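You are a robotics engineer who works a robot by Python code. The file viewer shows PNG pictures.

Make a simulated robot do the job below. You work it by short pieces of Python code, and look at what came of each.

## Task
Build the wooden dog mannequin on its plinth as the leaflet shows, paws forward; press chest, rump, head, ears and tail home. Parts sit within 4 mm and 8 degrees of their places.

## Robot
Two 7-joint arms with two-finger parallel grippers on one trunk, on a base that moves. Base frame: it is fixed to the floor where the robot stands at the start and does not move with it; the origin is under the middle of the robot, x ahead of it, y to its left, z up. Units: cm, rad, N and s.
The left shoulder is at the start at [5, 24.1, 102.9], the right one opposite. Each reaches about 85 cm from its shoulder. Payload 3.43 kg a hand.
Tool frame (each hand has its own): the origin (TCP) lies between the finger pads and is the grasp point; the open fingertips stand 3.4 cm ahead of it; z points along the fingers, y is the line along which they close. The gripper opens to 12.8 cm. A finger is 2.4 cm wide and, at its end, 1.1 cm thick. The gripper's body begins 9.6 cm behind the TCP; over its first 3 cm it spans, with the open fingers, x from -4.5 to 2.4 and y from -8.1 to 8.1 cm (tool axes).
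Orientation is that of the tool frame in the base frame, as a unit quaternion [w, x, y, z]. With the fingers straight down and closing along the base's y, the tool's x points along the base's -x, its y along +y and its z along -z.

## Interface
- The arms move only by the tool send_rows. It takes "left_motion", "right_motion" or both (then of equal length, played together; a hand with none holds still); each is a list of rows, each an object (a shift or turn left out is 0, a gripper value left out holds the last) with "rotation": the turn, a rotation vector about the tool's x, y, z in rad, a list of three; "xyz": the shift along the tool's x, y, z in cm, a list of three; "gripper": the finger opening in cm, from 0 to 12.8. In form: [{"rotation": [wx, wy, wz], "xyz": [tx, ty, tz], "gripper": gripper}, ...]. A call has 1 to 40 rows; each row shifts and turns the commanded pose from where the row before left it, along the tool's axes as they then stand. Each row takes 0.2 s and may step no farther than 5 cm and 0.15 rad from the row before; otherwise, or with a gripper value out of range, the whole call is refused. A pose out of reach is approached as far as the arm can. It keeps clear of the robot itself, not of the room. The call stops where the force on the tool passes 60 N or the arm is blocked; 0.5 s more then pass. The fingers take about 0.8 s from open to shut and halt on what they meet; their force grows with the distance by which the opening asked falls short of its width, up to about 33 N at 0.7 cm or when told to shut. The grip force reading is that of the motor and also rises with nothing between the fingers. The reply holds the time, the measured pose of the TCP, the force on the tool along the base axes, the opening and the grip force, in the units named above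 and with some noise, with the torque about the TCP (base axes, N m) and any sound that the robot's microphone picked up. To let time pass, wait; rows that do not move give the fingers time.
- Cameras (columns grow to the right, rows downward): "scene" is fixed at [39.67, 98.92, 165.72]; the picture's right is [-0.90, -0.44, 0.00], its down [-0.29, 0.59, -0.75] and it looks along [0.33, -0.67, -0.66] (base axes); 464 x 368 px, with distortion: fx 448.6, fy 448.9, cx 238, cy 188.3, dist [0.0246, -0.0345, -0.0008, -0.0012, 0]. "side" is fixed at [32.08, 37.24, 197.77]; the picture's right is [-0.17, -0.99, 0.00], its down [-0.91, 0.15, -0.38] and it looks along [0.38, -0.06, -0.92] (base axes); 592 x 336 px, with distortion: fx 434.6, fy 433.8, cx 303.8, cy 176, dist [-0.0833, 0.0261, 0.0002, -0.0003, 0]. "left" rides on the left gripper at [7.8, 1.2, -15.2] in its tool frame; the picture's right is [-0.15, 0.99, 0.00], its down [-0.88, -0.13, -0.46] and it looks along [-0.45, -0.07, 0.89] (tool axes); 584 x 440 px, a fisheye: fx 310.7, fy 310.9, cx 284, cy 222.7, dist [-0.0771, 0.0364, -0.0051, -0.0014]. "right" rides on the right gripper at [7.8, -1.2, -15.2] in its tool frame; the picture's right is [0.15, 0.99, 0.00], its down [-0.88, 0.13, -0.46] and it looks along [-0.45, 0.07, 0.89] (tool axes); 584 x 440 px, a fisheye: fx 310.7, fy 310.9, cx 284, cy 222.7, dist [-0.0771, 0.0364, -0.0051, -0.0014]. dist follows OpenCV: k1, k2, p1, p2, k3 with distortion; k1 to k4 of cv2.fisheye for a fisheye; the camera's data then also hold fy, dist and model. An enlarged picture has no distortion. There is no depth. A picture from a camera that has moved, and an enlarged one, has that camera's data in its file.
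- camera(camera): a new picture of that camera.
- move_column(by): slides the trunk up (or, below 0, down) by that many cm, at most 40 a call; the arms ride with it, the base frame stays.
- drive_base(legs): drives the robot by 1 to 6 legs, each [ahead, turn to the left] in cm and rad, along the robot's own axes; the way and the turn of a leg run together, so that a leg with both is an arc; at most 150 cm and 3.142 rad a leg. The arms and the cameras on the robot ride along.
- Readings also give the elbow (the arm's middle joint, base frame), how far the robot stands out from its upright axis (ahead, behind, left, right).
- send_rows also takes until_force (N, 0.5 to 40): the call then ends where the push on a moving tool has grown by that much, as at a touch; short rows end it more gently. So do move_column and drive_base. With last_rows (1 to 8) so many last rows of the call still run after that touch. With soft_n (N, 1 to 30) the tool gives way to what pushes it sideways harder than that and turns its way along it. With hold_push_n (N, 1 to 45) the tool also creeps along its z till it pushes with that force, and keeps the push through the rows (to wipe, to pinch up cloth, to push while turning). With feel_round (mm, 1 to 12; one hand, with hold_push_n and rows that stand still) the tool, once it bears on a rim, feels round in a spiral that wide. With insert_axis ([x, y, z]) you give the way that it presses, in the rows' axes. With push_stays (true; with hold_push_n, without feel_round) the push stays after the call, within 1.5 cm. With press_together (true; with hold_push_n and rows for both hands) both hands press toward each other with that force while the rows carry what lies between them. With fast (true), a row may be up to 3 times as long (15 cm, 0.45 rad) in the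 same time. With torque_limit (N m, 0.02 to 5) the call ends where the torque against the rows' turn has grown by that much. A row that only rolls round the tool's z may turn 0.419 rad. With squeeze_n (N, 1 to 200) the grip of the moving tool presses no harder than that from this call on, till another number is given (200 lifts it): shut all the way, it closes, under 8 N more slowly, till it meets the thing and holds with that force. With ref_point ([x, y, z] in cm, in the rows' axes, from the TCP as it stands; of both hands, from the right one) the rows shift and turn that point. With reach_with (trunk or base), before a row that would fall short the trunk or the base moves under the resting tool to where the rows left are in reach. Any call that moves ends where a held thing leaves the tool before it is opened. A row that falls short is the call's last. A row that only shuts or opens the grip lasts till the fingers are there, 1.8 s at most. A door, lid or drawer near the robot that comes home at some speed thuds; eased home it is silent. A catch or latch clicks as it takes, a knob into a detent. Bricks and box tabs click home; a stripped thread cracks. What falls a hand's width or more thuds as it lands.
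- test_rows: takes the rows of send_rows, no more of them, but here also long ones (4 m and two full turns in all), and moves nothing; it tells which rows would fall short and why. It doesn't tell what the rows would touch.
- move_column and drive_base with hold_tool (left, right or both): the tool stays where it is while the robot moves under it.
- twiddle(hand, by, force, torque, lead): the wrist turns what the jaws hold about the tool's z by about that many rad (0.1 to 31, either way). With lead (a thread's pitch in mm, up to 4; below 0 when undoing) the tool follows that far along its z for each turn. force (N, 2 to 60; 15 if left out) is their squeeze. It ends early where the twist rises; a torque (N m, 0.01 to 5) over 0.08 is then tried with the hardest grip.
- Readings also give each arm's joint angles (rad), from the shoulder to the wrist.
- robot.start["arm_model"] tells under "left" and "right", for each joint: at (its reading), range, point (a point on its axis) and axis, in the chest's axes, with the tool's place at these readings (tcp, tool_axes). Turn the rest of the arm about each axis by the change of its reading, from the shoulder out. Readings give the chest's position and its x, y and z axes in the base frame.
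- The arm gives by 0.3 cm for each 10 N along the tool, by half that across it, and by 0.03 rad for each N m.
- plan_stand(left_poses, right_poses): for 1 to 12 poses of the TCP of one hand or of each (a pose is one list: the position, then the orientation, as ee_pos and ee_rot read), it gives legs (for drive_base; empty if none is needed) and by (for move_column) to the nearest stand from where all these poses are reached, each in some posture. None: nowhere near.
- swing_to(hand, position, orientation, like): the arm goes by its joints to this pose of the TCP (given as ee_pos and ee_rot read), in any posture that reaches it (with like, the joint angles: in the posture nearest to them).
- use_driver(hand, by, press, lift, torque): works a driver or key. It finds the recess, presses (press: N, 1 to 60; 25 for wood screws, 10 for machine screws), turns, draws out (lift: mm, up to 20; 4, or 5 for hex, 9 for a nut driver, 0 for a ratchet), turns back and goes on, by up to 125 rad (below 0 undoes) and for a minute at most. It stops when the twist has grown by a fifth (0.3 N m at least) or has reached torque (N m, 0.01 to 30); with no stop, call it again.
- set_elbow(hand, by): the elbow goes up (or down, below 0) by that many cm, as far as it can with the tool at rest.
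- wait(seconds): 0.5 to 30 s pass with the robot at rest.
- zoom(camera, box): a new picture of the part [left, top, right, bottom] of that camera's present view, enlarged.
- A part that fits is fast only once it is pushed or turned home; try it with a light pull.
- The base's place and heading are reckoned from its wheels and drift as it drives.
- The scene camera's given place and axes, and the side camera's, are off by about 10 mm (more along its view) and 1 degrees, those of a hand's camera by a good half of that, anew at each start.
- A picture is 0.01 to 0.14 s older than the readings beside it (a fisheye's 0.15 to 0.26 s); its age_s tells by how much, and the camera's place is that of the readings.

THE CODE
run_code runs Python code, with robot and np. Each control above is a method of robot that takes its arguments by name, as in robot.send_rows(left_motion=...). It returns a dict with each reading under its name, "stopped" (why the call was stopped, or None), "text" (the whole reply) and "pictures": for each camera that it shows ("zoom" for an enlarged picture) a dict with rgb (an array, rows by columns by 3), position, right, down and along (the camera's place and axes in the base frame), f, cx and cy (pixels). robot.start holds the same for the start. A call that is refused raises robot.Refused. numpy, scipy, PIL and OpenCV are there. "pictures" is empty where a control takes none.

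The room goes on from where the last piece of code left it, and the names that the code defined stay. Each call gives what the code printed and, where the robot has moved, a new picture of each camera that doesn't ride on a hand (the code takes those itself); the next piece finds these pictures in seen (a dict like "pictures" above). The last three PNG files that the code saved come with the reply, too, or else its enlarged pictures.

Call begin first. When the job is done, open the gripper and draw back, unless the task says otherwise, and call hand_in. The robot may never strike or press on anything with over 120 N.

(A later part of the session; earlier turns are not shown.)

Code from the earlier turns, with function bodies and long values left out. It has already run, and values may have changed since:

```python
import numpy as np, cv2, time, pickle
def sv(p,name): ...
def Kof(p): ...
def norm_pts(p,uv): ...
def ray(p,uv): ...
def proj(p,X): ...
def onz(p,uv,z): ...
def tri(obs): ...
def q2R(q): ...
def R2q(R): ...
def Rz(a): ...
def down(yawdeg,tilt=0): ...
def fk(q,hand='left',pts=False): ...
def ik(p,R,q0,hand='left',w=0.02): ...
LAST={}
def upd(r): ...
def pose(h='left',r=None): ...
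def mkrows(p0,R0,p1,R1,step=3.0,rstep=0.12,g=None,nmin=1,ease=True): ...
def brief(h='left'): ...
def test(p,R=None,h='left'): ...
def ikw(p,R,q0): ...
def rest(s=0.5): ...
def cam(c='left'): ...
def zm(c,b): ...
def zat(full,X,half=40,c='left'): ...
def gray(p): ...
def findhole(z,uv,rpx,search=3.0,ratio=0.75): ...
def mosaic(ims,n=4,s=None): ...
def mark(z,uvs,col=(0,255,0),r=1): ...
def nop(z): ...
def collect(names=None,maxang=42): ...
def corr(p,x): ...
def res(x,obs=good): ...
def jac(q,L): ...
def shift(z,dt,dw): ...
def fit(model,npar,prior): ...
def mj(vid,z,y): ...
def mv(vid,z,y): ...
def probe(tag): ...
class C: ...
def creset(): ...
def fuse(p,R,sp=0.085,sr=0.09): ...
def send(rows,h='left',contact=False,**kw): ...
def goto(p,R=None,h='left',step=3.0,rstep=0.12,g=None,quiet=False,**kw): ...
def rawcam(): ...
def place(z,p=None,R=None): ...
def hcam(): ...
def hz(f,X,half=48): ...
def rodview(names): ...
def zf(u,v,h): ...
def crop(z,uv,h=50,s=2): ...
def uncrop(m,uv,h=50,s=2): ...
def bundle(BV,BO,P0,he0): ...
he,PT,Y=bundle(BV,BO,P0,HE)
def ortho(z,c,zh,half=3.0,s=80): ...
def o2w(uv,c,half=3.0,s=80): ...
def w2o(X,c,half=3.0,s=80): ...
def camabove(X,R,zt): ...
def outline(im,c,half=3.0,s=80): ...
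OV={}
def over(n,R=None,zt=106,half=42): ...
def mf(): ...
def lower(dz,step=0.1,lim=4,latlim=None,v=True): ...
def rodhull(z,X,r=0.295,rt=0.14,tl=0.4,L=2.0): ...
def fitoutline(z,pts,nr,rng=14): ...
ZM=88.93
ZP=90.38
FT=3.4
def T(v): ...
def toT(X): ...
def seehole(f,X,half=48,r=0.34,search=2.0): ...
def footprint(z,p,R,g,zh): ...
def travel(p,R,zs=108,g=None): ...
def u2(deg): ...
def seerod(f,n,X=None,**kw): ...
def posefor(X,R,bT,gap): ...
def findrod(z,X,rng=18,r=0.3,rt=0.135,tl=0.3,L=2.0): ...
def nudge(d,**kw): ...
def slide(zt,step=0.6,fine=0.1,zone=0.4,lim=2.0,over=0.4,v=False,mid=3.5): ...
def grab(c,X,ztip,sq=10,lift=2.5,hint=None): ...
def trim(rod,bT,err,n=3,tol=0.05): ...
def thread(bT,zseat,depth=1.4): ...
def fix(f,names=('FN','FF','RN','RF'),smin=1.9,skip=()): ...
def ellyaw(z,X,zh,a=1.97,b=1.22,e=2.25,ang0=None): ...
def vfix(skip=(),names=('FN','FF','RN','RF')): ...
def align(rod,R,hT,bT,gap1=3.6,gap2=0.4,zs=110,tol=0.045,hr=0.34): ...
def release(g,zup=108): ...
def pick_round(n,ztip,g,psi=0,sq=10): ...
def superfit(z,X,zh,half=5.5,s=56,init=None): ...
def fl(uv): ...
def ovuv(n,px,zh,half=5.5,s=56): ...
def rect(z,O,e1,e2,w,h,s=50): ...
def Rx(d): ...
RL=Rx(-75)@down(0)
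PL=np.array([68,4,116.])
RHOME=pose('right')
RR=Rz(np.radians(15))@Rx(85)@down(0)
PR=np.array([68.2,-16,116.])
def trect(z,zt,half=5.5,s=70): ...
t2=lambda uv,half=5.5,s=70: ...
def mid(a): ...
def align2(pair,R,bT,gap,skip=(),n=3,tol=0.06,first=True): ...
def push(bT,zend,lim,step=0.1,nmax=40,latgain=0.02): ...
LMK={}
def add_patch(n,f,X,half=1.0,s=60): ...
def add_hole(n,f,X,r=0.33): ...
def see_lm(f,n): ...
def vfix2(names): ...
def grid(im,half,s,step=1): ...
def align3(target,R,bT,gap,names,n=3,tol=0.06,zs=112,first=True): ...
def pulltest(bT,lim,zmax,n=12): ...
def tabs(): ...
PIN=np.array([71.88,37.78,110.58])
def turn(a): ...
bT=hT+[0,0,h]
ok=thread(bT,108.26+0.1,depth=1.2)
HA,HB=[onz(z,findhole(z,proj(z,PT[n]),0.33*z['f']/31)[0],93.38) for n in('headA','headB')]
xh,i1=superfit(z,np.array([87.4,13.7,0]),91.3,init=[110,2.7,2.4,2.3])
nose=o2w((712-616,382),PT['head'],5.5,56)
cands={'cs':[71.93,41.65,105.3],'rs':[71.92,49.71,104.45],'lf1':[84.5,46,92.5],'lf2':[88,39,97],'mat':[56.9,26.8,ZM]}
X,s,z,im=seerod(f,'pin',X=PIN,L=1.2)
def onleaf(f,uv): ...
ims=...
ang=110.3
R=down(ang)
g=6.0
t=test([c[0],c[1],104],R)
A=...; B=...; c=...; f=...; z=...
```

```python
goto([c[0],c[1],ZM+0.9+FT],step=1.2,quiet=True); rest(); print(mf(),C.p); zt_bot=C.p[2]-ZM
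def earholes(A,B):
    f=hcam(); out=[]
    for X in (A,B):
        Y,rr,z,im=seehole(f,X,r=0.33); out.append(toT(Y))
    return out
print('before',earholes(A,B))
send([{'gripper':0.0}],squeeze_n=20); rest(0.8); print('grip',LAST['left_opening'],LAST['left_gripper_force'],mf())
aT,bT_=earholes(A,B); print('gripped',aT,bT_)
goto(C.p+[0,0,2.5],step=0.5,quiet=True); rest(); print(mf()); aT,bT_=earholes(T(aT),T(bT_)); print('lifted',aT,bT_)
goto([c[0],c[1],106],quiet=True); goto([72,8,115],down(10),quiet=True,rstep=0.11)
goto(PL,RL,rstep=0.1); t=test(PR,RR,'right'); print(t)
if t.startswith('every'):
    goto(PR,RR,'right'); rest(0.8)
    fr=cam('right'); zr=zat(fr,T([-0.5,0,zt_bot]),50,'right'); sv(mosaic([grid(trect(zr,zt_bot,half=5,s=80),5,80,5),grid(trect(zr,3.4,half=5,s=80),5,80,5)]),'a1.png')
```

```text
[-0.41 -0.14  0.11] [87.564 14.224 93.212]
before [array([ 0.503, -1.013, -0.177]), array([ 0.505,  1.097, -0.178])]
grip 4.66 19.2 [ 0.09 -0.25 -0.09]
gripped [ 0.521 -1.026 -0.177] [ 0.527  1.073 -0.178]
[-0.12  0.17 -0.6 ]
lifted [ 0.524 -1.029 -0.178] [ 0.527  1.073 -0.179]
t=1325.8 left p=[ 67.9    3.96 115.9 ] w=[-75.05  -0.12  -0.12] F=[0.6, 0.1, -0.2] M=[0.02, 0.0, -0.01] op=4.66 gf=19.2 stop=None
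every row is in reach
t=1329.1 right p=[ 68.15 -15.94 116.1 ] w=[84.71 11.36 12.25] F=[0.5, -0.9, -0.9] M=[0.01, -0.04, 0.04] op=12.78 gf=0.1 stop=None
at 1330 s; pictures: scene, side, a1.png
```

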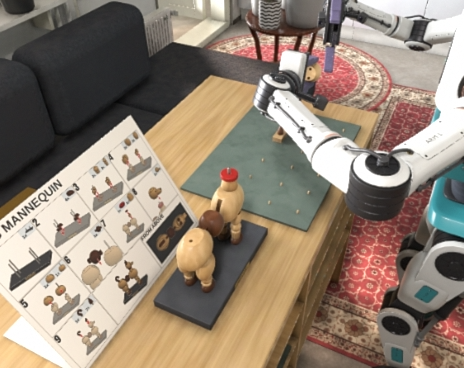

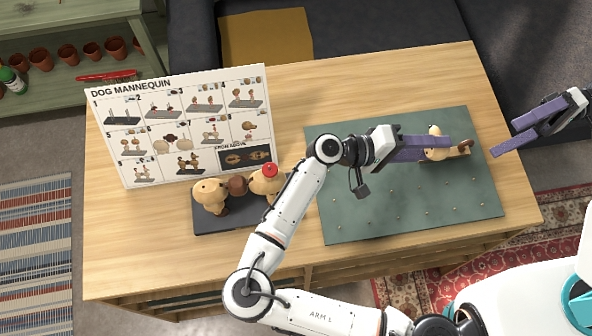

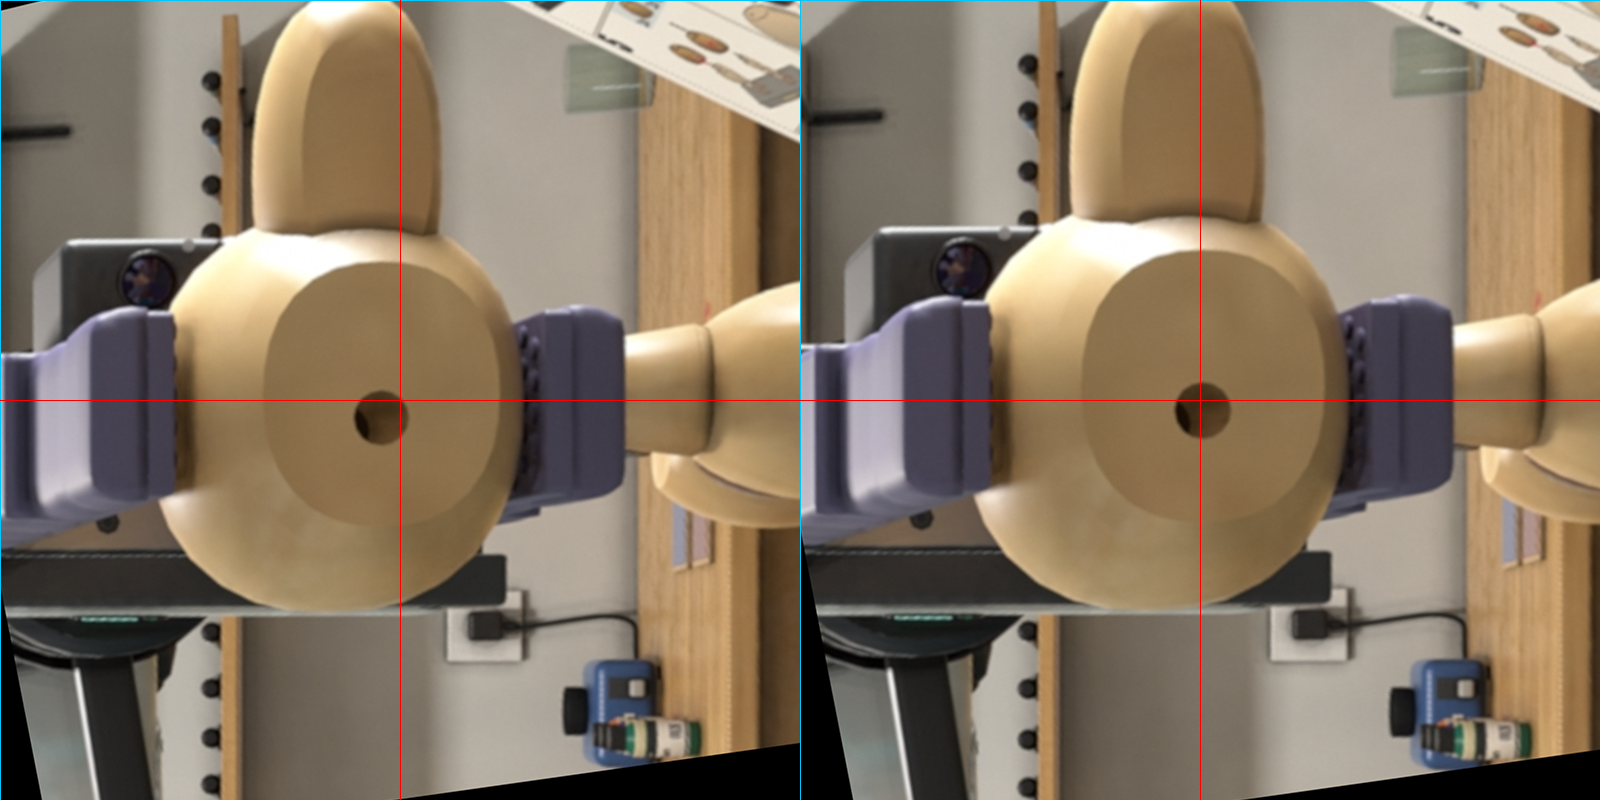

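```python
goto(RHOME[0]+[-4,-3,2],RHOME[1],'right',quiet=True)
goto([68,14,118],down(0),rstep=0.1,quiet=True); goto([71,24,119.5],down(-60),quiet=True)
bT=np.array([0.31,0.022,zt_bot]); R=down(-89.8)
err,im,f=align3(PIN,R,bT,0.55,['cs','rs','lf1','lf2'],zs=119.5)
print(earholes(T(aT),T(bT_)))
sv(mosaic([im,hz(f,T([1,0,3]),90)]),'a0.png')
sc=cam('scene'); sv(zat(sc,[71.8,38,111],38,'scene'),'a1.png')
```

```text
fix ['cs', 'rs', 'lf1', 'lf2'] dp [-0.002  0.018 -0.043] dw [ 0.066 -0.107  0.071] res [-0.3 -0.3 -0.2  0.6  0.3 -1.   0.5  0.8]
err [-0.018 -0.005 -0.511] tool yaw -89.69
[array([ 0.527, -1.027, -0.178]), array([ 0.528,  1.074, -0.179])]
at 1344 s; pictures: scene, side, a0.png, a1.png
```

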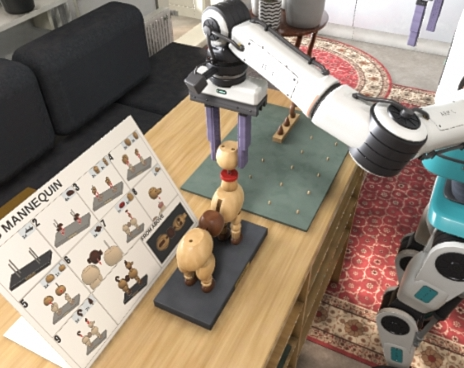

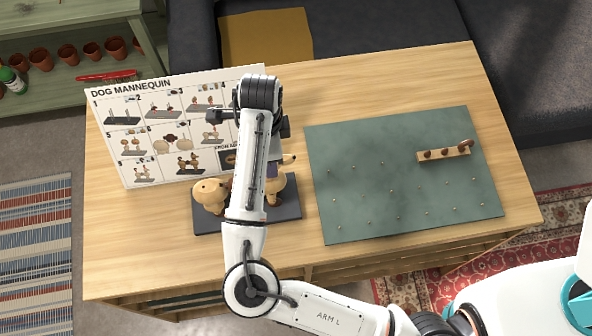

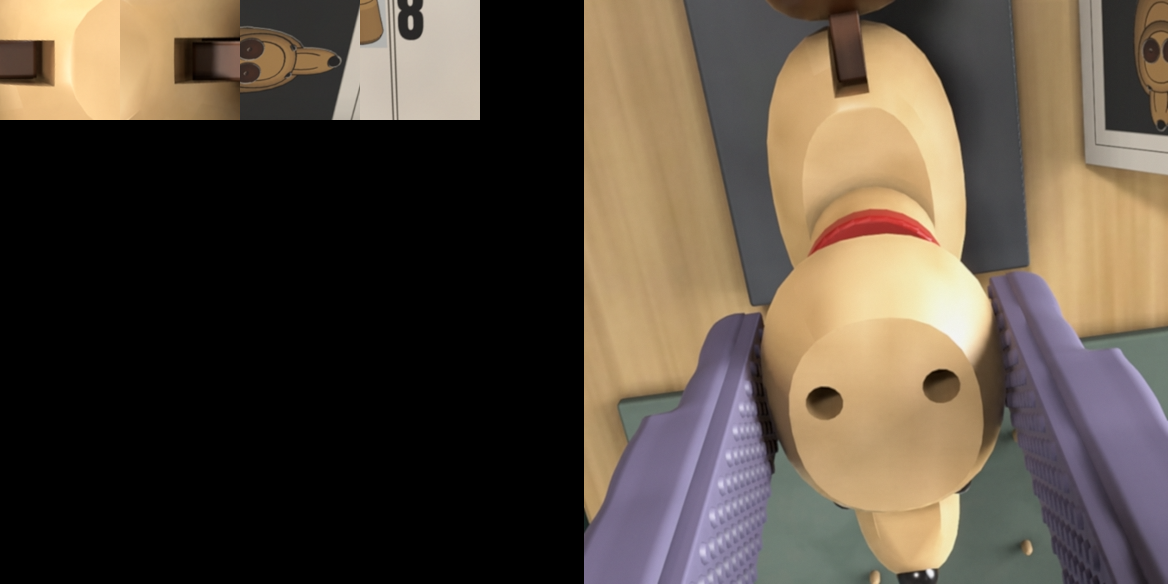

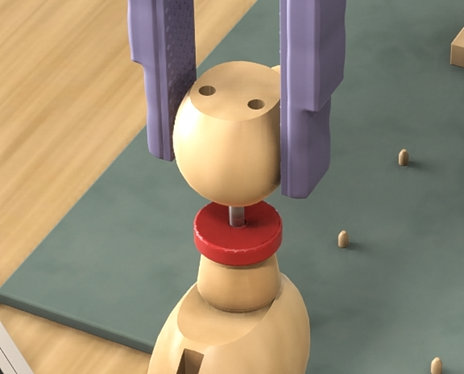

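```python
push(bT,109.25,2.5)
if T(bT)[2]<109.3: push(bT,108.2,10,nmax=12)
sc=cam('scene'); sv(zat(sc,[71.8,38,110],38,'scene'),'a1.png')
```

```text
cmd [ 71.893  37.762 111.033] read z 111.09 F [-0.08  0.04 -0.54] M [0.0, 0.01, -0.01] 4.66
  cmd [ 71.893  37.762 110.933] read z 111.02 F [-0.06 -0.11 -0.87] M [0.03, -0.01, 0.05] 4.66
  cmd [ 71.893  37.762 110.833] read z 110.81 F [ 0.07 -0.35 -0.62] M [-0.02, -0.04, -0.02] 4.66
  cmd [ 71.893  37.762 110.733] read z 110.7 F [-0.03 -0.02 -0.78] M [0.03, 0.04, -0.02] 4.66
  cmd [ 71.893  37.762 110.633] read z 110.67 F [-0.31 -0.27 -0.74] M [0.0, -0.02, -0.04] 4.66
  cmd [ 71.893  37.762 110.533] read z 110.41 F [-0.21 -0.11 -1.  ] M [0.0, 0.01, 0.01] 4.66
  cmd [ 71.893  37.762 110.433] read z 110.38 F [-0.07  0.02 -0.6 ] M [0.0, 0.01, 0.0] 4.66
  cmd [ 71.893  37.762 110.333] read z 110.38 F [-0.2  -0.06 -0.74] M [0.05, 0.03, 0.02] 4.66
  cmd [ 71.893  37.762 110.233] read z 110.28 F [-0.03  0.19 -0.87] M [0.0, 0.04, -0.04] 4.66
  cmd [ 71.893  37.762 110.133] read z 110.05 F [ 0.09 -0.1  -0.67] M [0.01, 0.04, 0.0] 4.66
  cmd [ 71.893  37.762 110.033] read z 110.03 F [-0.31  0.05 -0.56] M [0.0, 0.0, 0.0] 4.66
  cmd [ 71.893  37.762 109.933] read z 109.94 F [ 0.13 -0.38 -0.63] M [0.01, 0.02, -0.03] 4.66
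  cmd [ 71.893  37.762 109.833] read z 109.99 F [-0.21 -0.16 -0.69] M [0.03, 0.0, 0.02] 4.66
  cmd [ 71.893  37.762 109.733] read z 109.75 F [ 0.06 -0.24 -0.7 ] M [0.01, -0.04, 0.0] 4.66
  cmd [ 71.893  37.762 109.633] read z 109.72 F [ 0.17 -0.05 -0.42] M [0.0, 0.01, 0.02] 4.66
  cmd [ 71.893  37.762 109.533] read z 109.54 F [ 0.22 -0.23 -0.4 ] M [0.03, -0.01, 0.04] 4.66
  cmd [ 71.893  37.762 109.433] read z 109.37 F [ 0.04 -0.27 -0.61] M [-0.02, 0.01, 0.03] 4.66
  cmd [ 71.893  37.762 109.333] read z 109.33 F [ 0.19  0.   -0.63] M [0.03, 0.0, 0.02] 4.66
  cmd [ 71.893  37.762 109.233] read z 109.21 F [-0.16 -0.06 -0.67] M [-0.02, 0.03, 0.03] 4.66
['heard: snap']
  cmd [ 71.893  37.762 109.133] read z 109.2 F [-0.39 -0.63  1.5 ] M [-0.05, 0.03, -0.01] 4.66
  cmd [ 71.893  37.762 109.033] read z 109.2 F [0.51 0.25 4.47] M [0.0, 0.06, -0.02] 4.66
  cmd [ 71.893  37.762 108.933] read z 109.2 F [0.4  0.53 6.22] M [0.0, 0.11, -0.01] 4.66
  cmd [ 71.893  37.762 108.833] read z 109.2 F [0.49 0.84 7.83] M [0.0, 0.09, -0.03] 4.66
  cmd [ 71.902  37.779 108.733] read z 109.19 F [0.7  1.1  8.05] M [0.0, 0.12, -0.02] 4.66
  cmd [ 71.916  37.801 108.633] read z 109.19 F [0.67 1.48 9.68] M [0.04, 0.14, -0.02] 4.66
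  cmd [ 71.93   37.831 108.533] read z 109.17 F [-0.51  2.47 12.78] M [0.01, 0.06, 0.0] 4.66
at 1373 s; pictures: scene, side, a1.png
```

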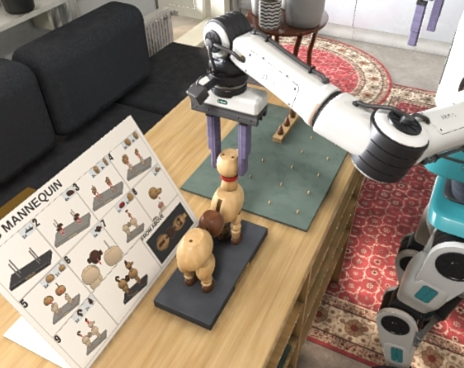

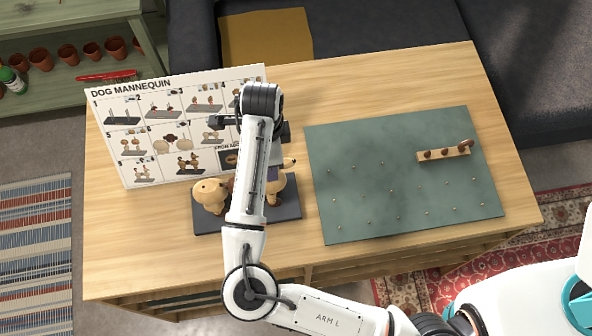

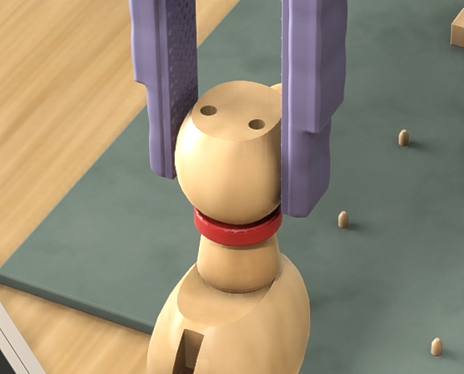

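```python
pulltest(bT,2.5,109.5)
nudge([0,0,-0.15]); print(mf())
send([{'gripper':6.0}]+[{}]*3,contact=True); print(mf())
goto(C.p+[0,0,2],step=0.7,quiet=True); goto([C.p[0],C.p[1],119.5],quiet=True)
p,Rr,im,f=vfix2(['cs','rs','lf1','lf2'])
EH={'N':np.array([70.83,38.0,113.55]),'F':np.array([72.93,38.0,113.55])}; obsE={'N':[],'F':[]}
for k in EH:
    X,rr,z,im=seehole(f,EH[k],r=0.33); print(k,X,rr); obsE[k].append((z,proj(z,X)))
sv(hz(f,[71.9,37,112],70),'a0.png')
for pp in ([75,38,119.5],[71.9,38,119]):
    print(test(pp,down(0))); goto(pp,down(0),quiet=True,g=3); p,Rr,im,f=vfix2(['tail2','cFN3','cRN3'])
    for k in EH:
        X,rr,z,im=seehole(f,EH[k],r=0.33); print(k,X,rr); obsE[k].append((z,proj(z,X)))
for k in EH: print(tri(obsE[k]))
print(LAST['left_joint angles'])
```

```text
108.63 109.17 [-0.45  1.92 11.41]
108.73 109.17 [ 0.64 -0.16  9.13]
['heard: pop']
108.83 109.17 [-0.74 -1.09  5.62]
108.93 109.17 [-0.37 -0.71  3.72]
109.03 109.17 [-0.1   0.08  2.17]
109.13 109.17 [ 0.12 -0.62  0.26]
109.23 109.2 [ 1.4   0.26 -2.43]
109.33 109.32 [ 0.65  0.07 -2.93]
[ 0.68 -0.09 -2.05]
[ 0.05 -0.15 -0.67]
fix ['cs', 'rs', 'lf1', 'lf2'] dp [-0.011  0.043  0.045] dw [0.052 0.076 0.19 ] res [ 1.   0.1 -0.8 -0.  -1.2 -0.2  7.1  0.1]
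N [ 70.823  38.    113.55 ] 0.32849411708924253
F [ 72.931  38.016 113.55 ] 0.32941582321419344
every row is in reach
fix ['tail2', 'cFN3', 'cRN3'] dp [-0.025 -0.07  -0.127] dw [ 0.019  0.135 -0.285] res [-0.1  0.4  0.4 -0.4 -0.2 -0.8]
N [ 70.743  37.985 113.55 ] 0.3292234004634156
F [ 72.832  37.998 113.55 ] 0.3295524032787848
every row is in reach
fix ['tail2', 'cFN3', 'cRN3'] dp [ 0.016  0.066 -0.218] dw [ 0.062  0.019 -0.117] res [-0.2  0.1  0.3 -0.1  0.1 -0.1]
N [ 70.784  38.014 113.55 ] 0.32892381570726353
F [ 72.868  38.032 113.55 ] 0.3292838284501017
(array([ 70.792,  37.99 , 113.48 ]), array([0.029, 0.039, 0.024]))
(array([ 72.902,  38.001, 113.443]), array([0.036, 0.042, 0.028]))
[2.161, 1.098, -1.777, 1.3, 1.744, -1.95, 0.232]
at 1391 s; pictures: scene, side, a0.png
```

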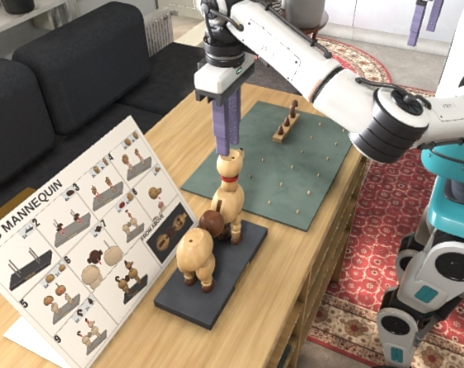

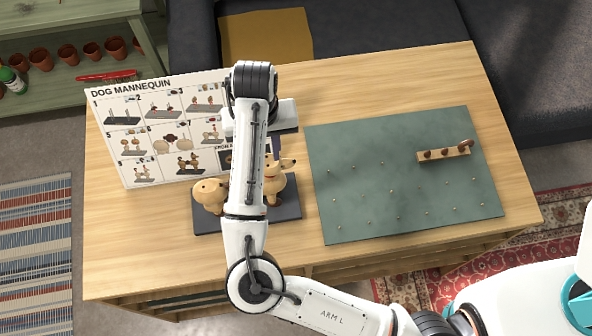

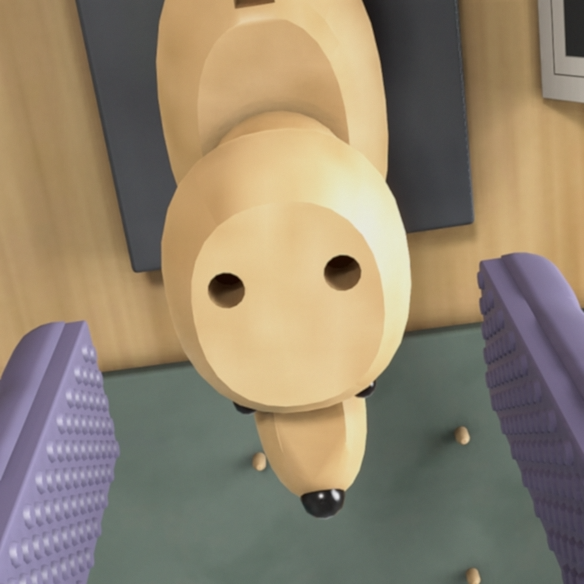

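```python
sc=cam('scene'); sv(zat(sc,[71.8,38,105],45,'scene'),'a0.png')
send([{'gripper':0.3}]); goto([71.88,38.2,113.5+FT+0.5],down(0),step=0.7)
def press(lim,step=0.08,nmax=20,stop_on_snap=True):
    heard=[]
    for i in range(nmax):
        r=send([{'xyz':list(map(float,C.R.T@[0,0,-step]))}]+[{}]*4,contact=True); F=mf(); print('  ',C.p[2].round(2),LAST['left_ee_pos'][2],F)
        hs=[l for l in r['text'].split('\n') if 'heard' in l]; heard+=hs
        if F[2]>lim or np.hypot(F[0],F[1])>3 or (hs and stop_on_snap): break
    return heard
print(press(8))
```

```text
t=1394.4 left p=[ 71.92  38.16 117.45] w=[ 0.23  0.   -0.23] F=[0.3, -0.5, 0.7] M=[0.0, -0.02, -0.03] op=0.31 gf=0.0 stop=None
   117.33 117.29 [-0.01  0.24  0.02]
   117.25 117.14 [0.19 0.2  0.05]
   117.17 117.14 [-0.02 -0.03  0.07]
   117.09 117.1 [ 0.   -0.14  0.08]
   117.01 116.95 [ 0.01 -0.06  0.13]
   116.93 116.79 [0.07 0.08 1.19]
   116.85 116.79 [0.13 0.1  2.62]
   116.77 116.87 [0.55 0.11 4.29]
   116.69 116.87 [0.23 0.13 4.25]
   116.61 116.87 [-0.9   0.05  6.01]
   116.53 116.87 [-0.39  0.3   7.54]
   116.45 116.87 [0.02 0.52 9.55]
[]
at 1408 s; pictures: scene, side, a0.png
```

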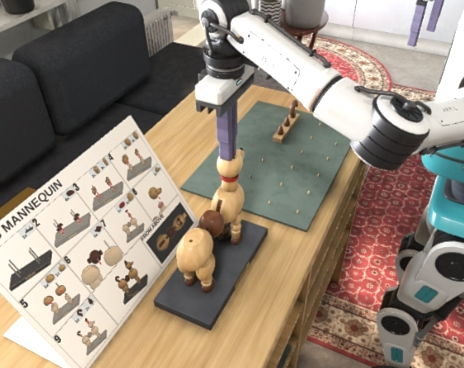

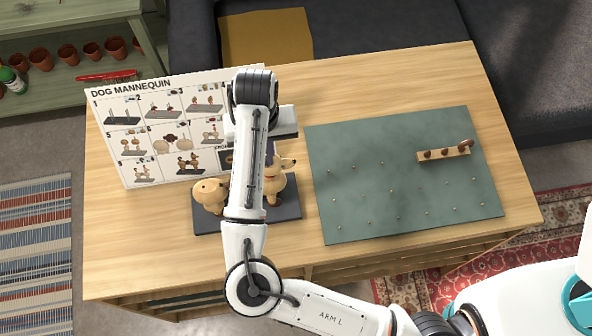

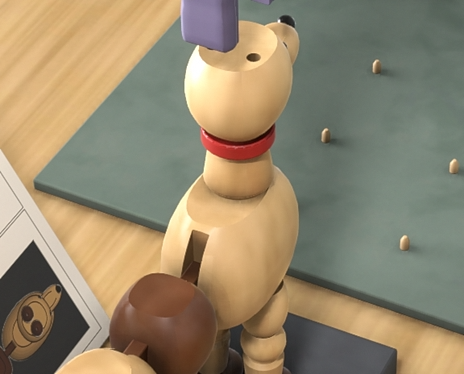

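```python
HEARD=[]
def upd(r):
    if 'left_ee_pos' in r: LAST.clear(); LAST.update({k:v for k,v in r.items() if k!='pictures'})
    for l in r['text'].split('\n'):
        if 'heard' in l: HEARD.append((r.get('time_s'),l)); print('>>',r.get('time_s'),l)
    return r
for i in range(4): nudge([0,0,0.15]); print(mf())
goto(C.p+[0,0,2],step=0.7,quiet=True)
R=down(-89.8); goto([71.87,37.5,119],R,quiet=True,g=5.6); goto([71.87,37.5,113.5],step=1,quiet=True); rest(); print(mf())
EH={'N':np.array([70.80,38.0,113.5]),'F':np.array([72.90,38.0,113.5])}
a_,b_=earholes(EH['N'],EH['F']); print(a_,b_); e=(a_+b_)[1]/2-0.022; print(e)
if abs(e)>0.03:
    nudge(C.R@[0,e*0.8,0]); rest(); a_,b_=earholes(EH['N'],EH['F']); print(a_,b_)
sc=cam('scene'); S_before=zat(sc,[71.8,38,104],40,'scene'); sv(S_before,'a0.png')
```

```text
[-0.33 -0.1   7.46]
[ 0.18 -0.15  4.05]
[ 0.04  0.04 -0.45]
[-0.08 -0.02 -0.07]
[0.18 0.19 0.11]
[ 0.504 -1.068  0.019] [0.501 1.041 0.017]
-0.03545801468779073
[ 0.528 -1.078  0.019] [0.522 1.031 0.017]
at 1420 s; pictures: scene, side, a0.png
```

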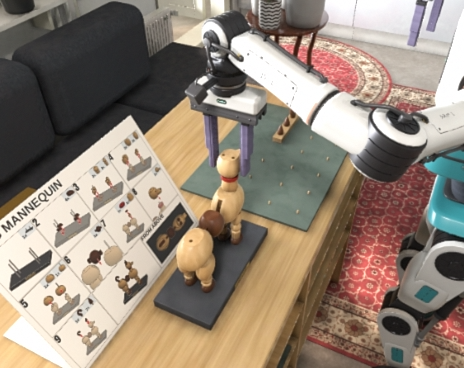

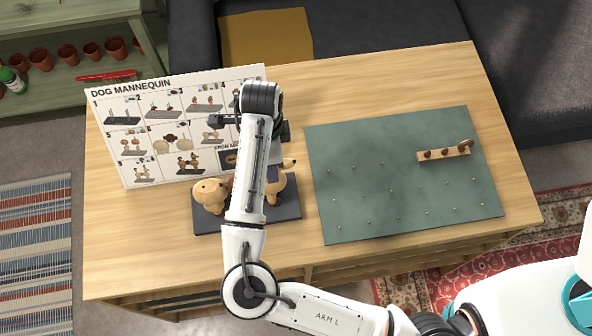

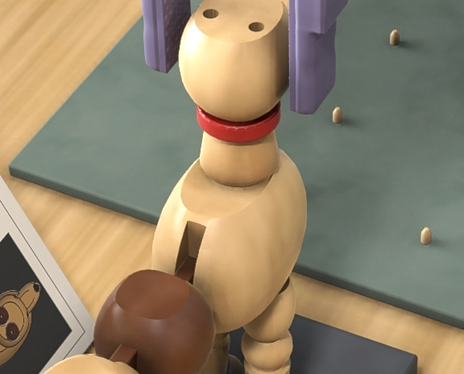

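```python
send([{'gripper':0.0}],squeeze_n=6,contact=True); rest(0.8); print(LAST['left_opening'],LAST['left_gripper_force'],mf())
z0=C.p[2]
for i in range(7):
    nudge([0,0,0.06]); F=mf(); print(round(C.p[2]-z0,2),LAST['left_ee_pos'][2],F)
    if F[2]<-3.8 or np.hypot(F[0],F[1])>2.5: break
sc=cam('scene'); S_after=zat(sc,[71.8,38,104],40,'scene')
def shiftof(A,B,box):
    a=gray(A).astype(np.float32); b=gray(B).astype(np.float32); x0,y0,x1,y1=box; m=14
    cc=cv2.matchTemplate(np.pad(b,m,mode='edge')[y0:y1+2*m,x0:x1+2*m],a[y0:y1,x0:x1],cv2.TM_CCOEFF_NORMED); iy,ix=np.unravel_index(cc.argmax(),cc.shape); return ix-m,iy-m,round(float(cc.max()),2)
for n,b in dict(head=(195,3,275,45),collar=(195,112,285,150),chest=(170,210,220,262),waist=(95,275,190,330),leg=(240,320,300,360)).items(): print(n,shiftof(S_before,S_after,b))
sv(mosaic([S_before,S_after]),'a0.png')
```

```text
4.72 4.1 [ 0.21 -0.05  0.27]
0.06 113.61 [-0.21  0.19  0.08]
0.12 113.62 [-0.23  0.27 -1.43]
0.18 113.75 [ 0.44  0.21 -1.49]
0.24 113.76 [-0.53  0.4  -1.95]
0.3 113.83 [-0.52  0.88 -2.68]
0.36 113.83 [ 0.02  0.09 -2.52]
0.42 113.79 [-0.15  0.23 -3.12]
head (np.int64(-3), np.int64(-7), 0.97)
collar (np.int64(-2), np.int64(-7), 0.99)
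chest (np.int64(-2), np.int64(-6), 1.0)
waist (np.int64(-2), np.int64(-1), 0.99)
leg (np.int64(0), np.int64(-1), 0.96)
at 1428 s; pictures: scene, side, a0.png
```

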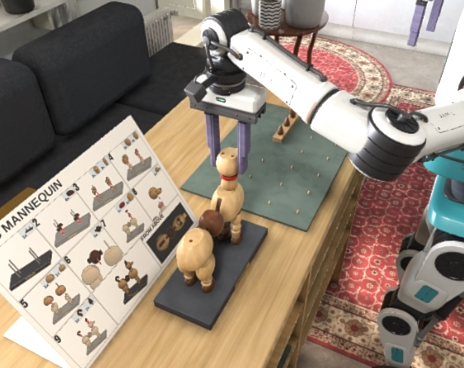

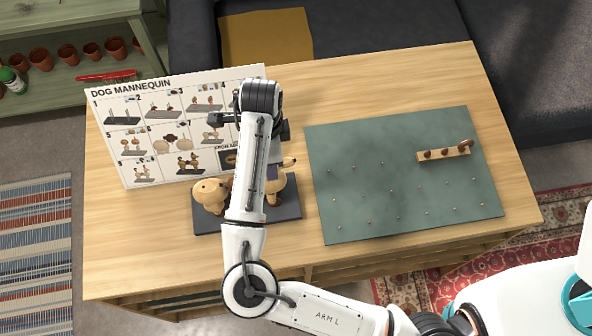

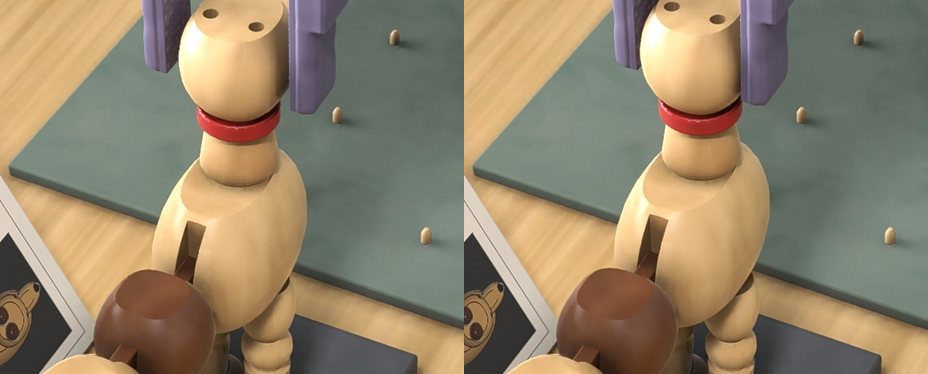

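```python
print(press(5.5,step=0.06,nmax=18))
```

```text
113.88 113.84 [ 0.14  0.23 -2.57]
   113.82 113.79 [-0.12  0.51 -2.72]
   113.76 113.56 [ 0.31  0.21 -2.3 ]
   113.7 113.56 [-0.05  0.28 -2.87]
   113.64 113.65 [ 0.44  0.13 -1.9 ]
   113.58 113.65 [-0.01 -0.14 -0.49]
   113.52 113.65 [-0.02 -0.31 -0.11]
   113.46 113.64 [-0.06  0.1   2.27]
   113.4 113.6 [0.08 0.08 3.76]
   113.34 113.6 [0.16 0.   3.69]
   113.28 113.36 [-0.06  0.13  3.65]
   113.22 113.35 [-0.03  0.22  3.59]
   113.16 113.22 [-0.47  0.05  3.54]
   113.1 113.21 [-0.05  0.19  3.47]
   113.04 113.17 [ 0.07 -0.08  3.57]
   112.98 113.1 [0.24 0.28 3.81]
   112.92 113.1 [0.02 0.09 4.  ]
   112.86 113.05 [-0.87 -0.03  3.45]
[]
at 1448 s; pictures: scene, side
```

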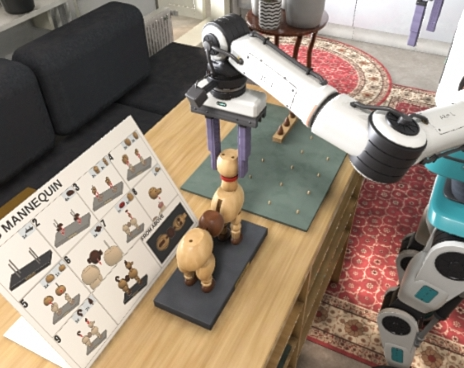

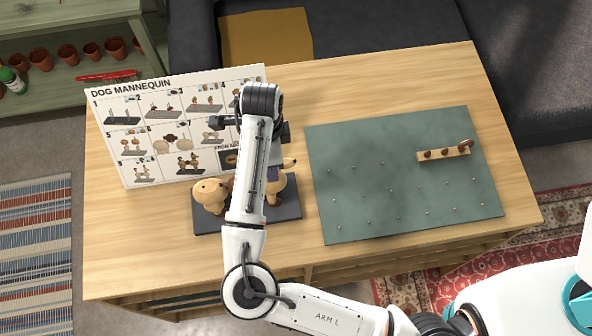

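```python
send([{'gripper':7.0}]+[{}]*3,contact=True); print(mf())
goto([71.89,38.6,113],quiet=True,step=0.5); rest()
a_,b_=earholes(EH['N'],EH['F']); print(a_,b_,(a_+b_)[1]/2)
goto([C.p[0],38.6,107],step=1,quiet=True); print(mf())
for zz in (106.3,105.7,105.3,104.95):
    nudge([0,0,zz-C.p[2]]); print(zz,mf())
    if np.abs(mf()).max()>1.5: break
rest(); f=hcam(); z=hz(f,[71.9,41.7,105],60); sv(mosaic([f,grid(trect(z,C.p[2]-105.3,half=5,s=58),5,58,1)]),'a0.png')
sc=cam('scene'); S_before=zat(sc,[71.8,38,106],45,'scene'); sv(S_before,'a1.png')
```

```text
[-0.3   0.22  0.78]
[-0.603 -1.148 -0.477] [-0.6    0.956 -0.48 ] -0.0959279248408001
[0.  0.4 0.2]
106.3 [ 0.21 -0.44 -0.03]
105.7 [ 0.19  0.01 -0.04]
105.3 [ 0.01 -0.1  -0.22]
104.95 [ 0.   -0.07 -0.21]
at 1457 s; pictures: scene, side, a0.png, a1.png
```

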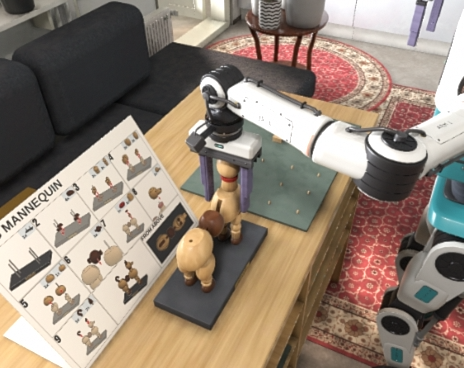

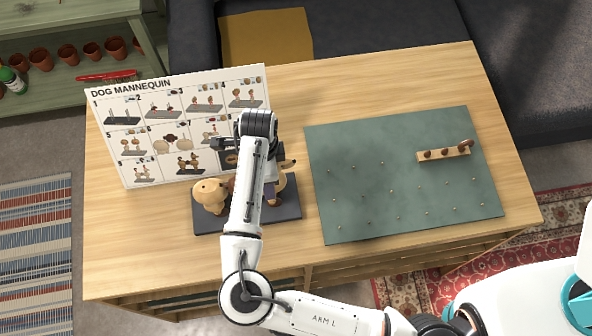

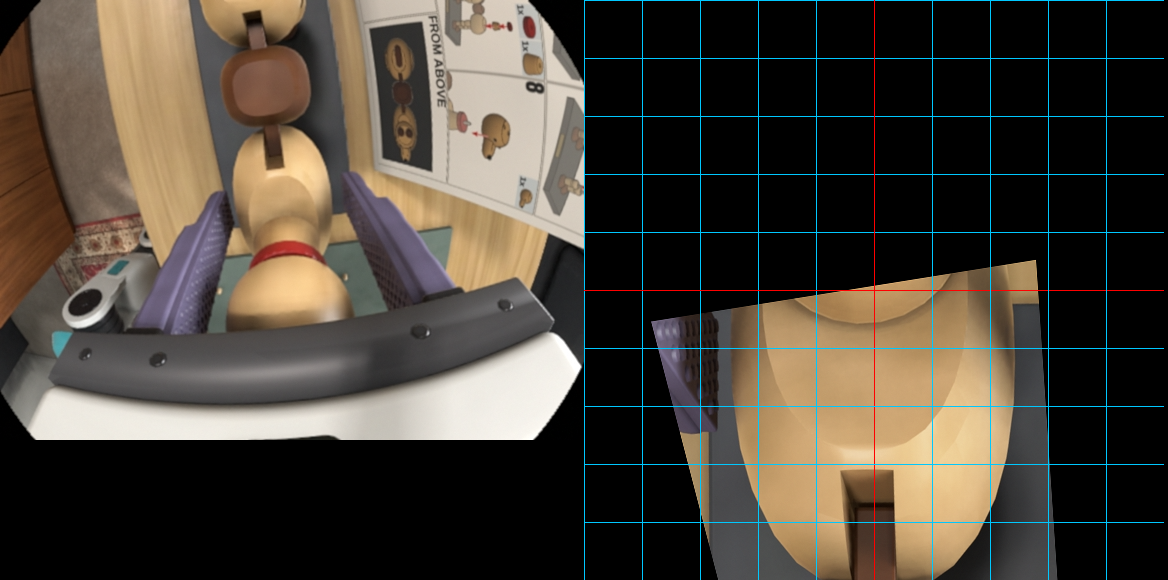

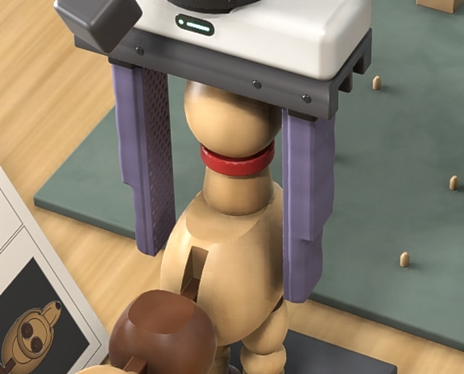

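```python
nudge(C.R@[0,-0.11,0]); rest(); f=hcam(); z=hz(f,[71.9,41.7,105],60); sv(grid(trect(z,C.p[2]-105.3,half=5,s=100),5,100,1)[650:950,350:650],'a0.png')
send([{'gripper':0.0}],squeeze_n=16,contact=True); rest(0.8); print(LAST['left_opening'],LAST['left_gripper_force'],mf())
F=mf()
if np.hypot(F[0],F[1])>1: nudge(np.r_[np.clip(F[:2]*0.02,-.06,.06),0]); print(mf())
ZG=C.p[2]
print(press(7,step=0.06,nmax=10))
```

```text
>> 1460.4 heard: snap
['heard: snap']
5.66 15.3 [0.12 0.86 2.96]
   104.89 105.08 [0.23 0.42 2.53]
   104.83 105.08 [0.07 0.86 4.41]
   104.77 105.08 [0.08 1.   6.63]
   104.71 105.08 [0.31 1.38 6.21]
   104.65 105.08 [-0.3   1.6   8.04]
[]
at 1467 s; pictures: scene, side, a0.png
```

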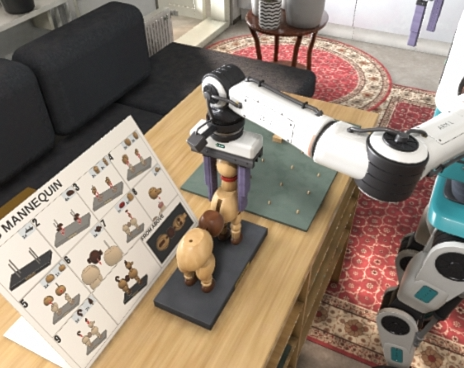

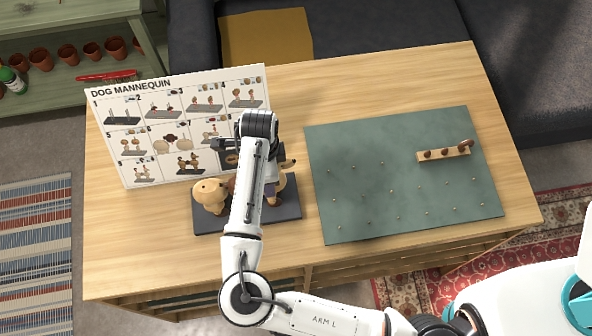

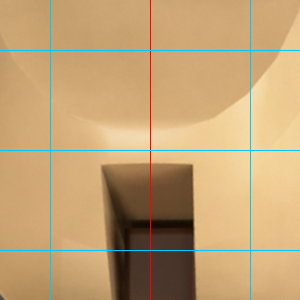

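```python
for i in range(14):
    nudge([0,0,0.06]); F=mf(); print(round(C.p[2]-ZG,2),LAST['left_ee_pos'][2],F)
    if F[2]<-4.2 or np.hypot(F[0],F[1])>2.8 or C.p[2]-ZG>0.5: break
sc=cam('scene'); S_after=zat(sc,[71.8,38,106],45,'scene')
for n,b in dict(collar=(200,140,275,180),chest=(175,235,225,290),waist=(115,290,200,345)).items(): print(n,shiftof(S_before,S_after,b))
nudge([0,0,-0.12]); print(mf())
send([{'gripper':7.0}]+[{}]*3,contact=True); print(mf())
goto(C.p+[0,0,2],step=0.7,quiet=True); goto([C.p[0],C.p[1],119.5],step=2,quiet=True); print(HEARD)
```

```text
-0.24 105.08 [-0.22  1.14  5.77]
-0.18 105.08 [0.08 1.06 6.01]
-0.12 105.08 [0.07 0.58 4.58]
-0.06 105.08 [-0.12  0.36  2.33]
0.0 105.08 [0.3  0.62 2.44]
0.06 105.08 [-0.12 -0.31  0.24]
0.12 105.08 [ 0.03 -0.04  0.  ]
0.18 105.08 [-0.43 -0.56 -2.64]
0.24 105.08 [-0.58 -0.88 -3.13]
0.3 105.08 [-0.86 -1.13 -5.49]
collar (np.int64(0), np.int64(-1), 0.96)
chest (np.int64(0), np.int64(-2), 0.99)
waist (np.int64(-1), np.int64(0), 0.99)
[-1.06 -0.87 -3.26]
[-0.35 -0.12 -0.73]
[(1460.4, 'heard: snap')]
at 1482 s; pictures: scene, side, 2290_zoom.png
```

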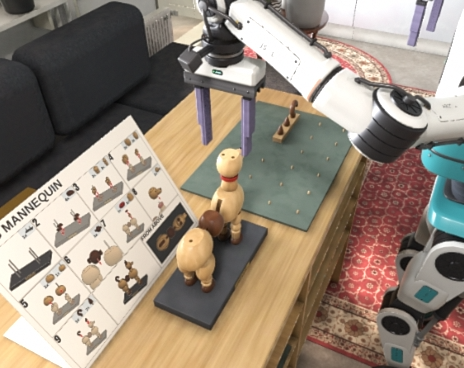

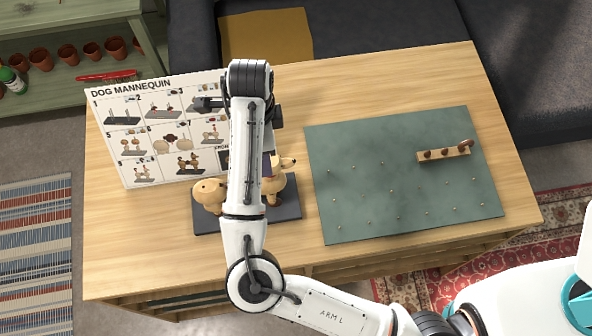

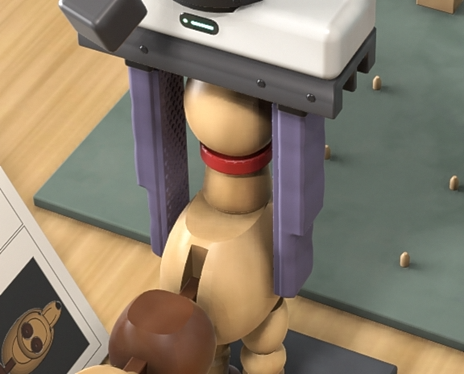

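```python
goto([71.87,53.4,119.5],down(-90),quiet=True,g=3); p,Rr,im,f=vfix2(['tail','cRN2','cRF']); sv(hz(f,[71.9,45.7,104],70),'a0.png')
goto([71.87,53.4,112],quiet=True); goto([71.87,53.4,110.3],step=0.7,quiet=True)
p,Rr,im,f=vfix2(['tail','cRN2','cRF']); print(add_hole('tail3',f,LMK['tail'][1]))
i1=add_patch('cRF4',f,[78.05,59.35,ZP]); i2=add_patch('cRN4',f,[65.5,59.3,ZP]); i3=add_patch('lf3',f,onleaf(f,(460,110)),1.6,40)
sv(mosaic([f,mosaic([i1,i2,i3])]),'a1.png')
goto([71.87,53.4,120],quiet=True); goto([72,22,120],quiet=True); goto([73,4,112],down(-85),quiet=True); turn(-0.15)
print(test([77,-15.5,104],down(-90)),test([77,-15.5,94],down(-90)))
```

```text
fix ['tail', 'cRN2', 'cRF'] dp [ 0.047  0.085 -0.214] dw [-0.225  0.108  0.109] res [ 0.2 -0.6 -1.7  0.8  0.4  0.9]
fix ['tail', 'cRN2', 'cRF'] dp [ 0.002 -0.008 -0.044] dw [-0.069  0.047  0.157] res [  0.1 -19.6  -0.5   0.6   0.3   0.1]
[ 71.851  53.246 104.85 ]
[25.11, -7.63, -0.174] None [ 74.45  -3.28 112.14]
every row is in reach every row is in reach
at 1496 s; pictures: scene, side, a0.png, a1.png
```

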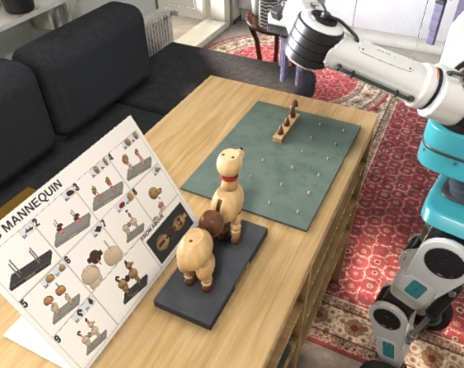

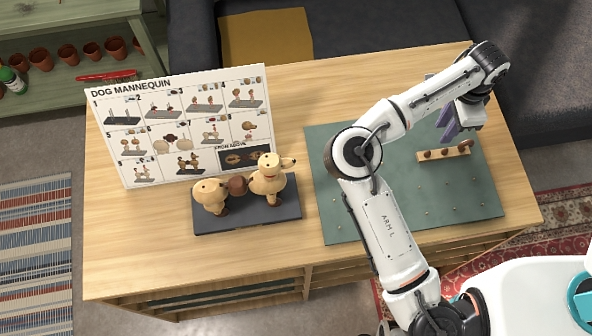

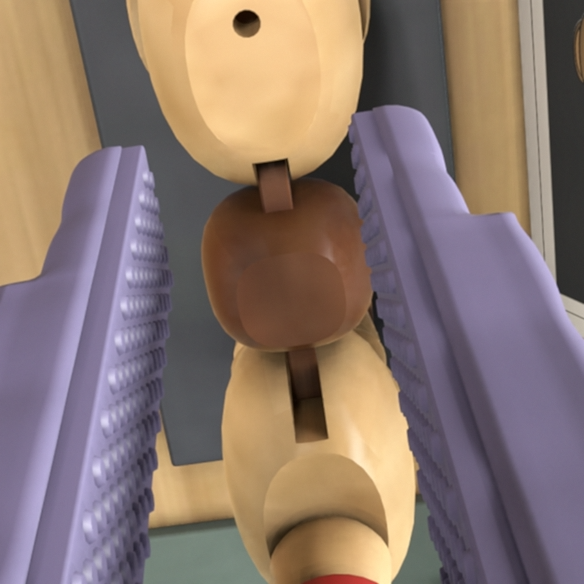

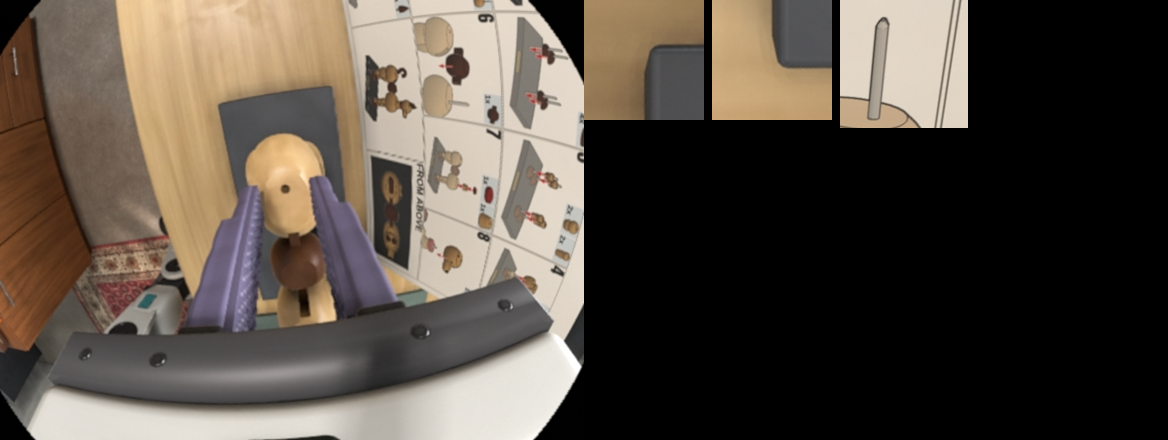

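```python
R=down(0,-50); p=[73,-12,101]; t=test([73,-12,108],R); print(t)
if t.startswith('every'):
    goto([73,-12,108],R,quiet=True,g=10); t=test(p,R); print(t)
    if t.startswith('every'): goto(p,R)
    rest(); f=hcam(); print(f['position'],LAST['left_elbow']); S2=[f,hz(f,[77.05,-15.7,92.5],55),hz(f,[77.1,-8,91.5],62)]
    sv(mosaic([rect(S2[1],[77.03,-15.4,ZM],[0,-1,0],[0,0,1],4,8,70),rect(S2[2],[77.13,-7.9,ZM],[0,-1,0],[0,0,1],5,8,70)]),'a0.png')
    goto([73,-10,110],quiet=True); goto([75,-10,108],down(0),quiet=True)
```

```text
every row is in reach
every row is in reach
t=1501.0 left p=[ 72.88 -12.   101.01] w=[  0.24 -50.21   0.  ] F=[0.3, 0.1, -0.1] M=[0.01, 0.02, 0.0] op=10.0 gf=0.0 stop=None
[ 56.986 -11.311 104.756] [64.06, 13.63, 128.55]
at 1505 s; pictures: scene, side, a0.png
```

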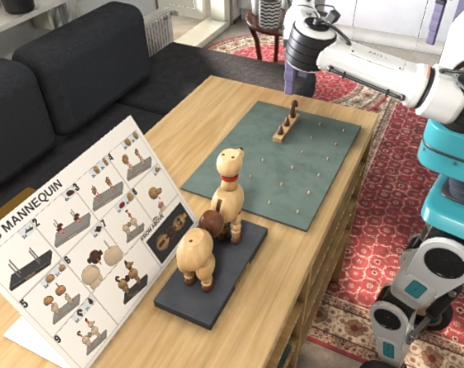

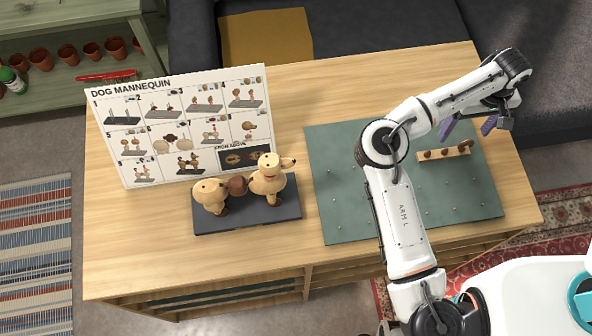

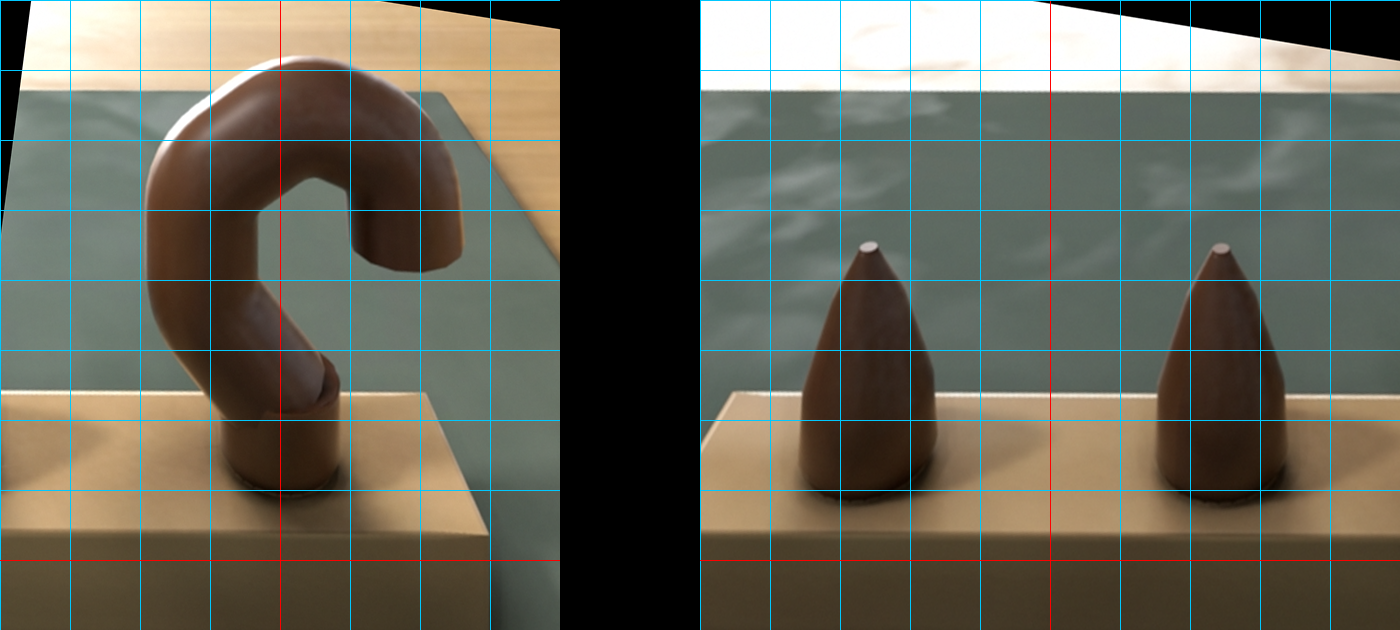

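```python
ZHD=90.35; R=down(-90.4); g=2.9; c=np.array([77.03,-15.15])
travel([c[0],c[1],100.3],R,g=g,zs=106); f=hcam(); z=hz(f,[c[0],c[1],93],70)
sv(mosaic([grid(trect(z,C.p[2]-94.8,half=4,s=73),4,73),mark(z,footprint(z,np.r_[c,0],R,g,ZHD))]),'a1.png')
```

```text
at 1511 s; pictures: scene, side, a1.png
```

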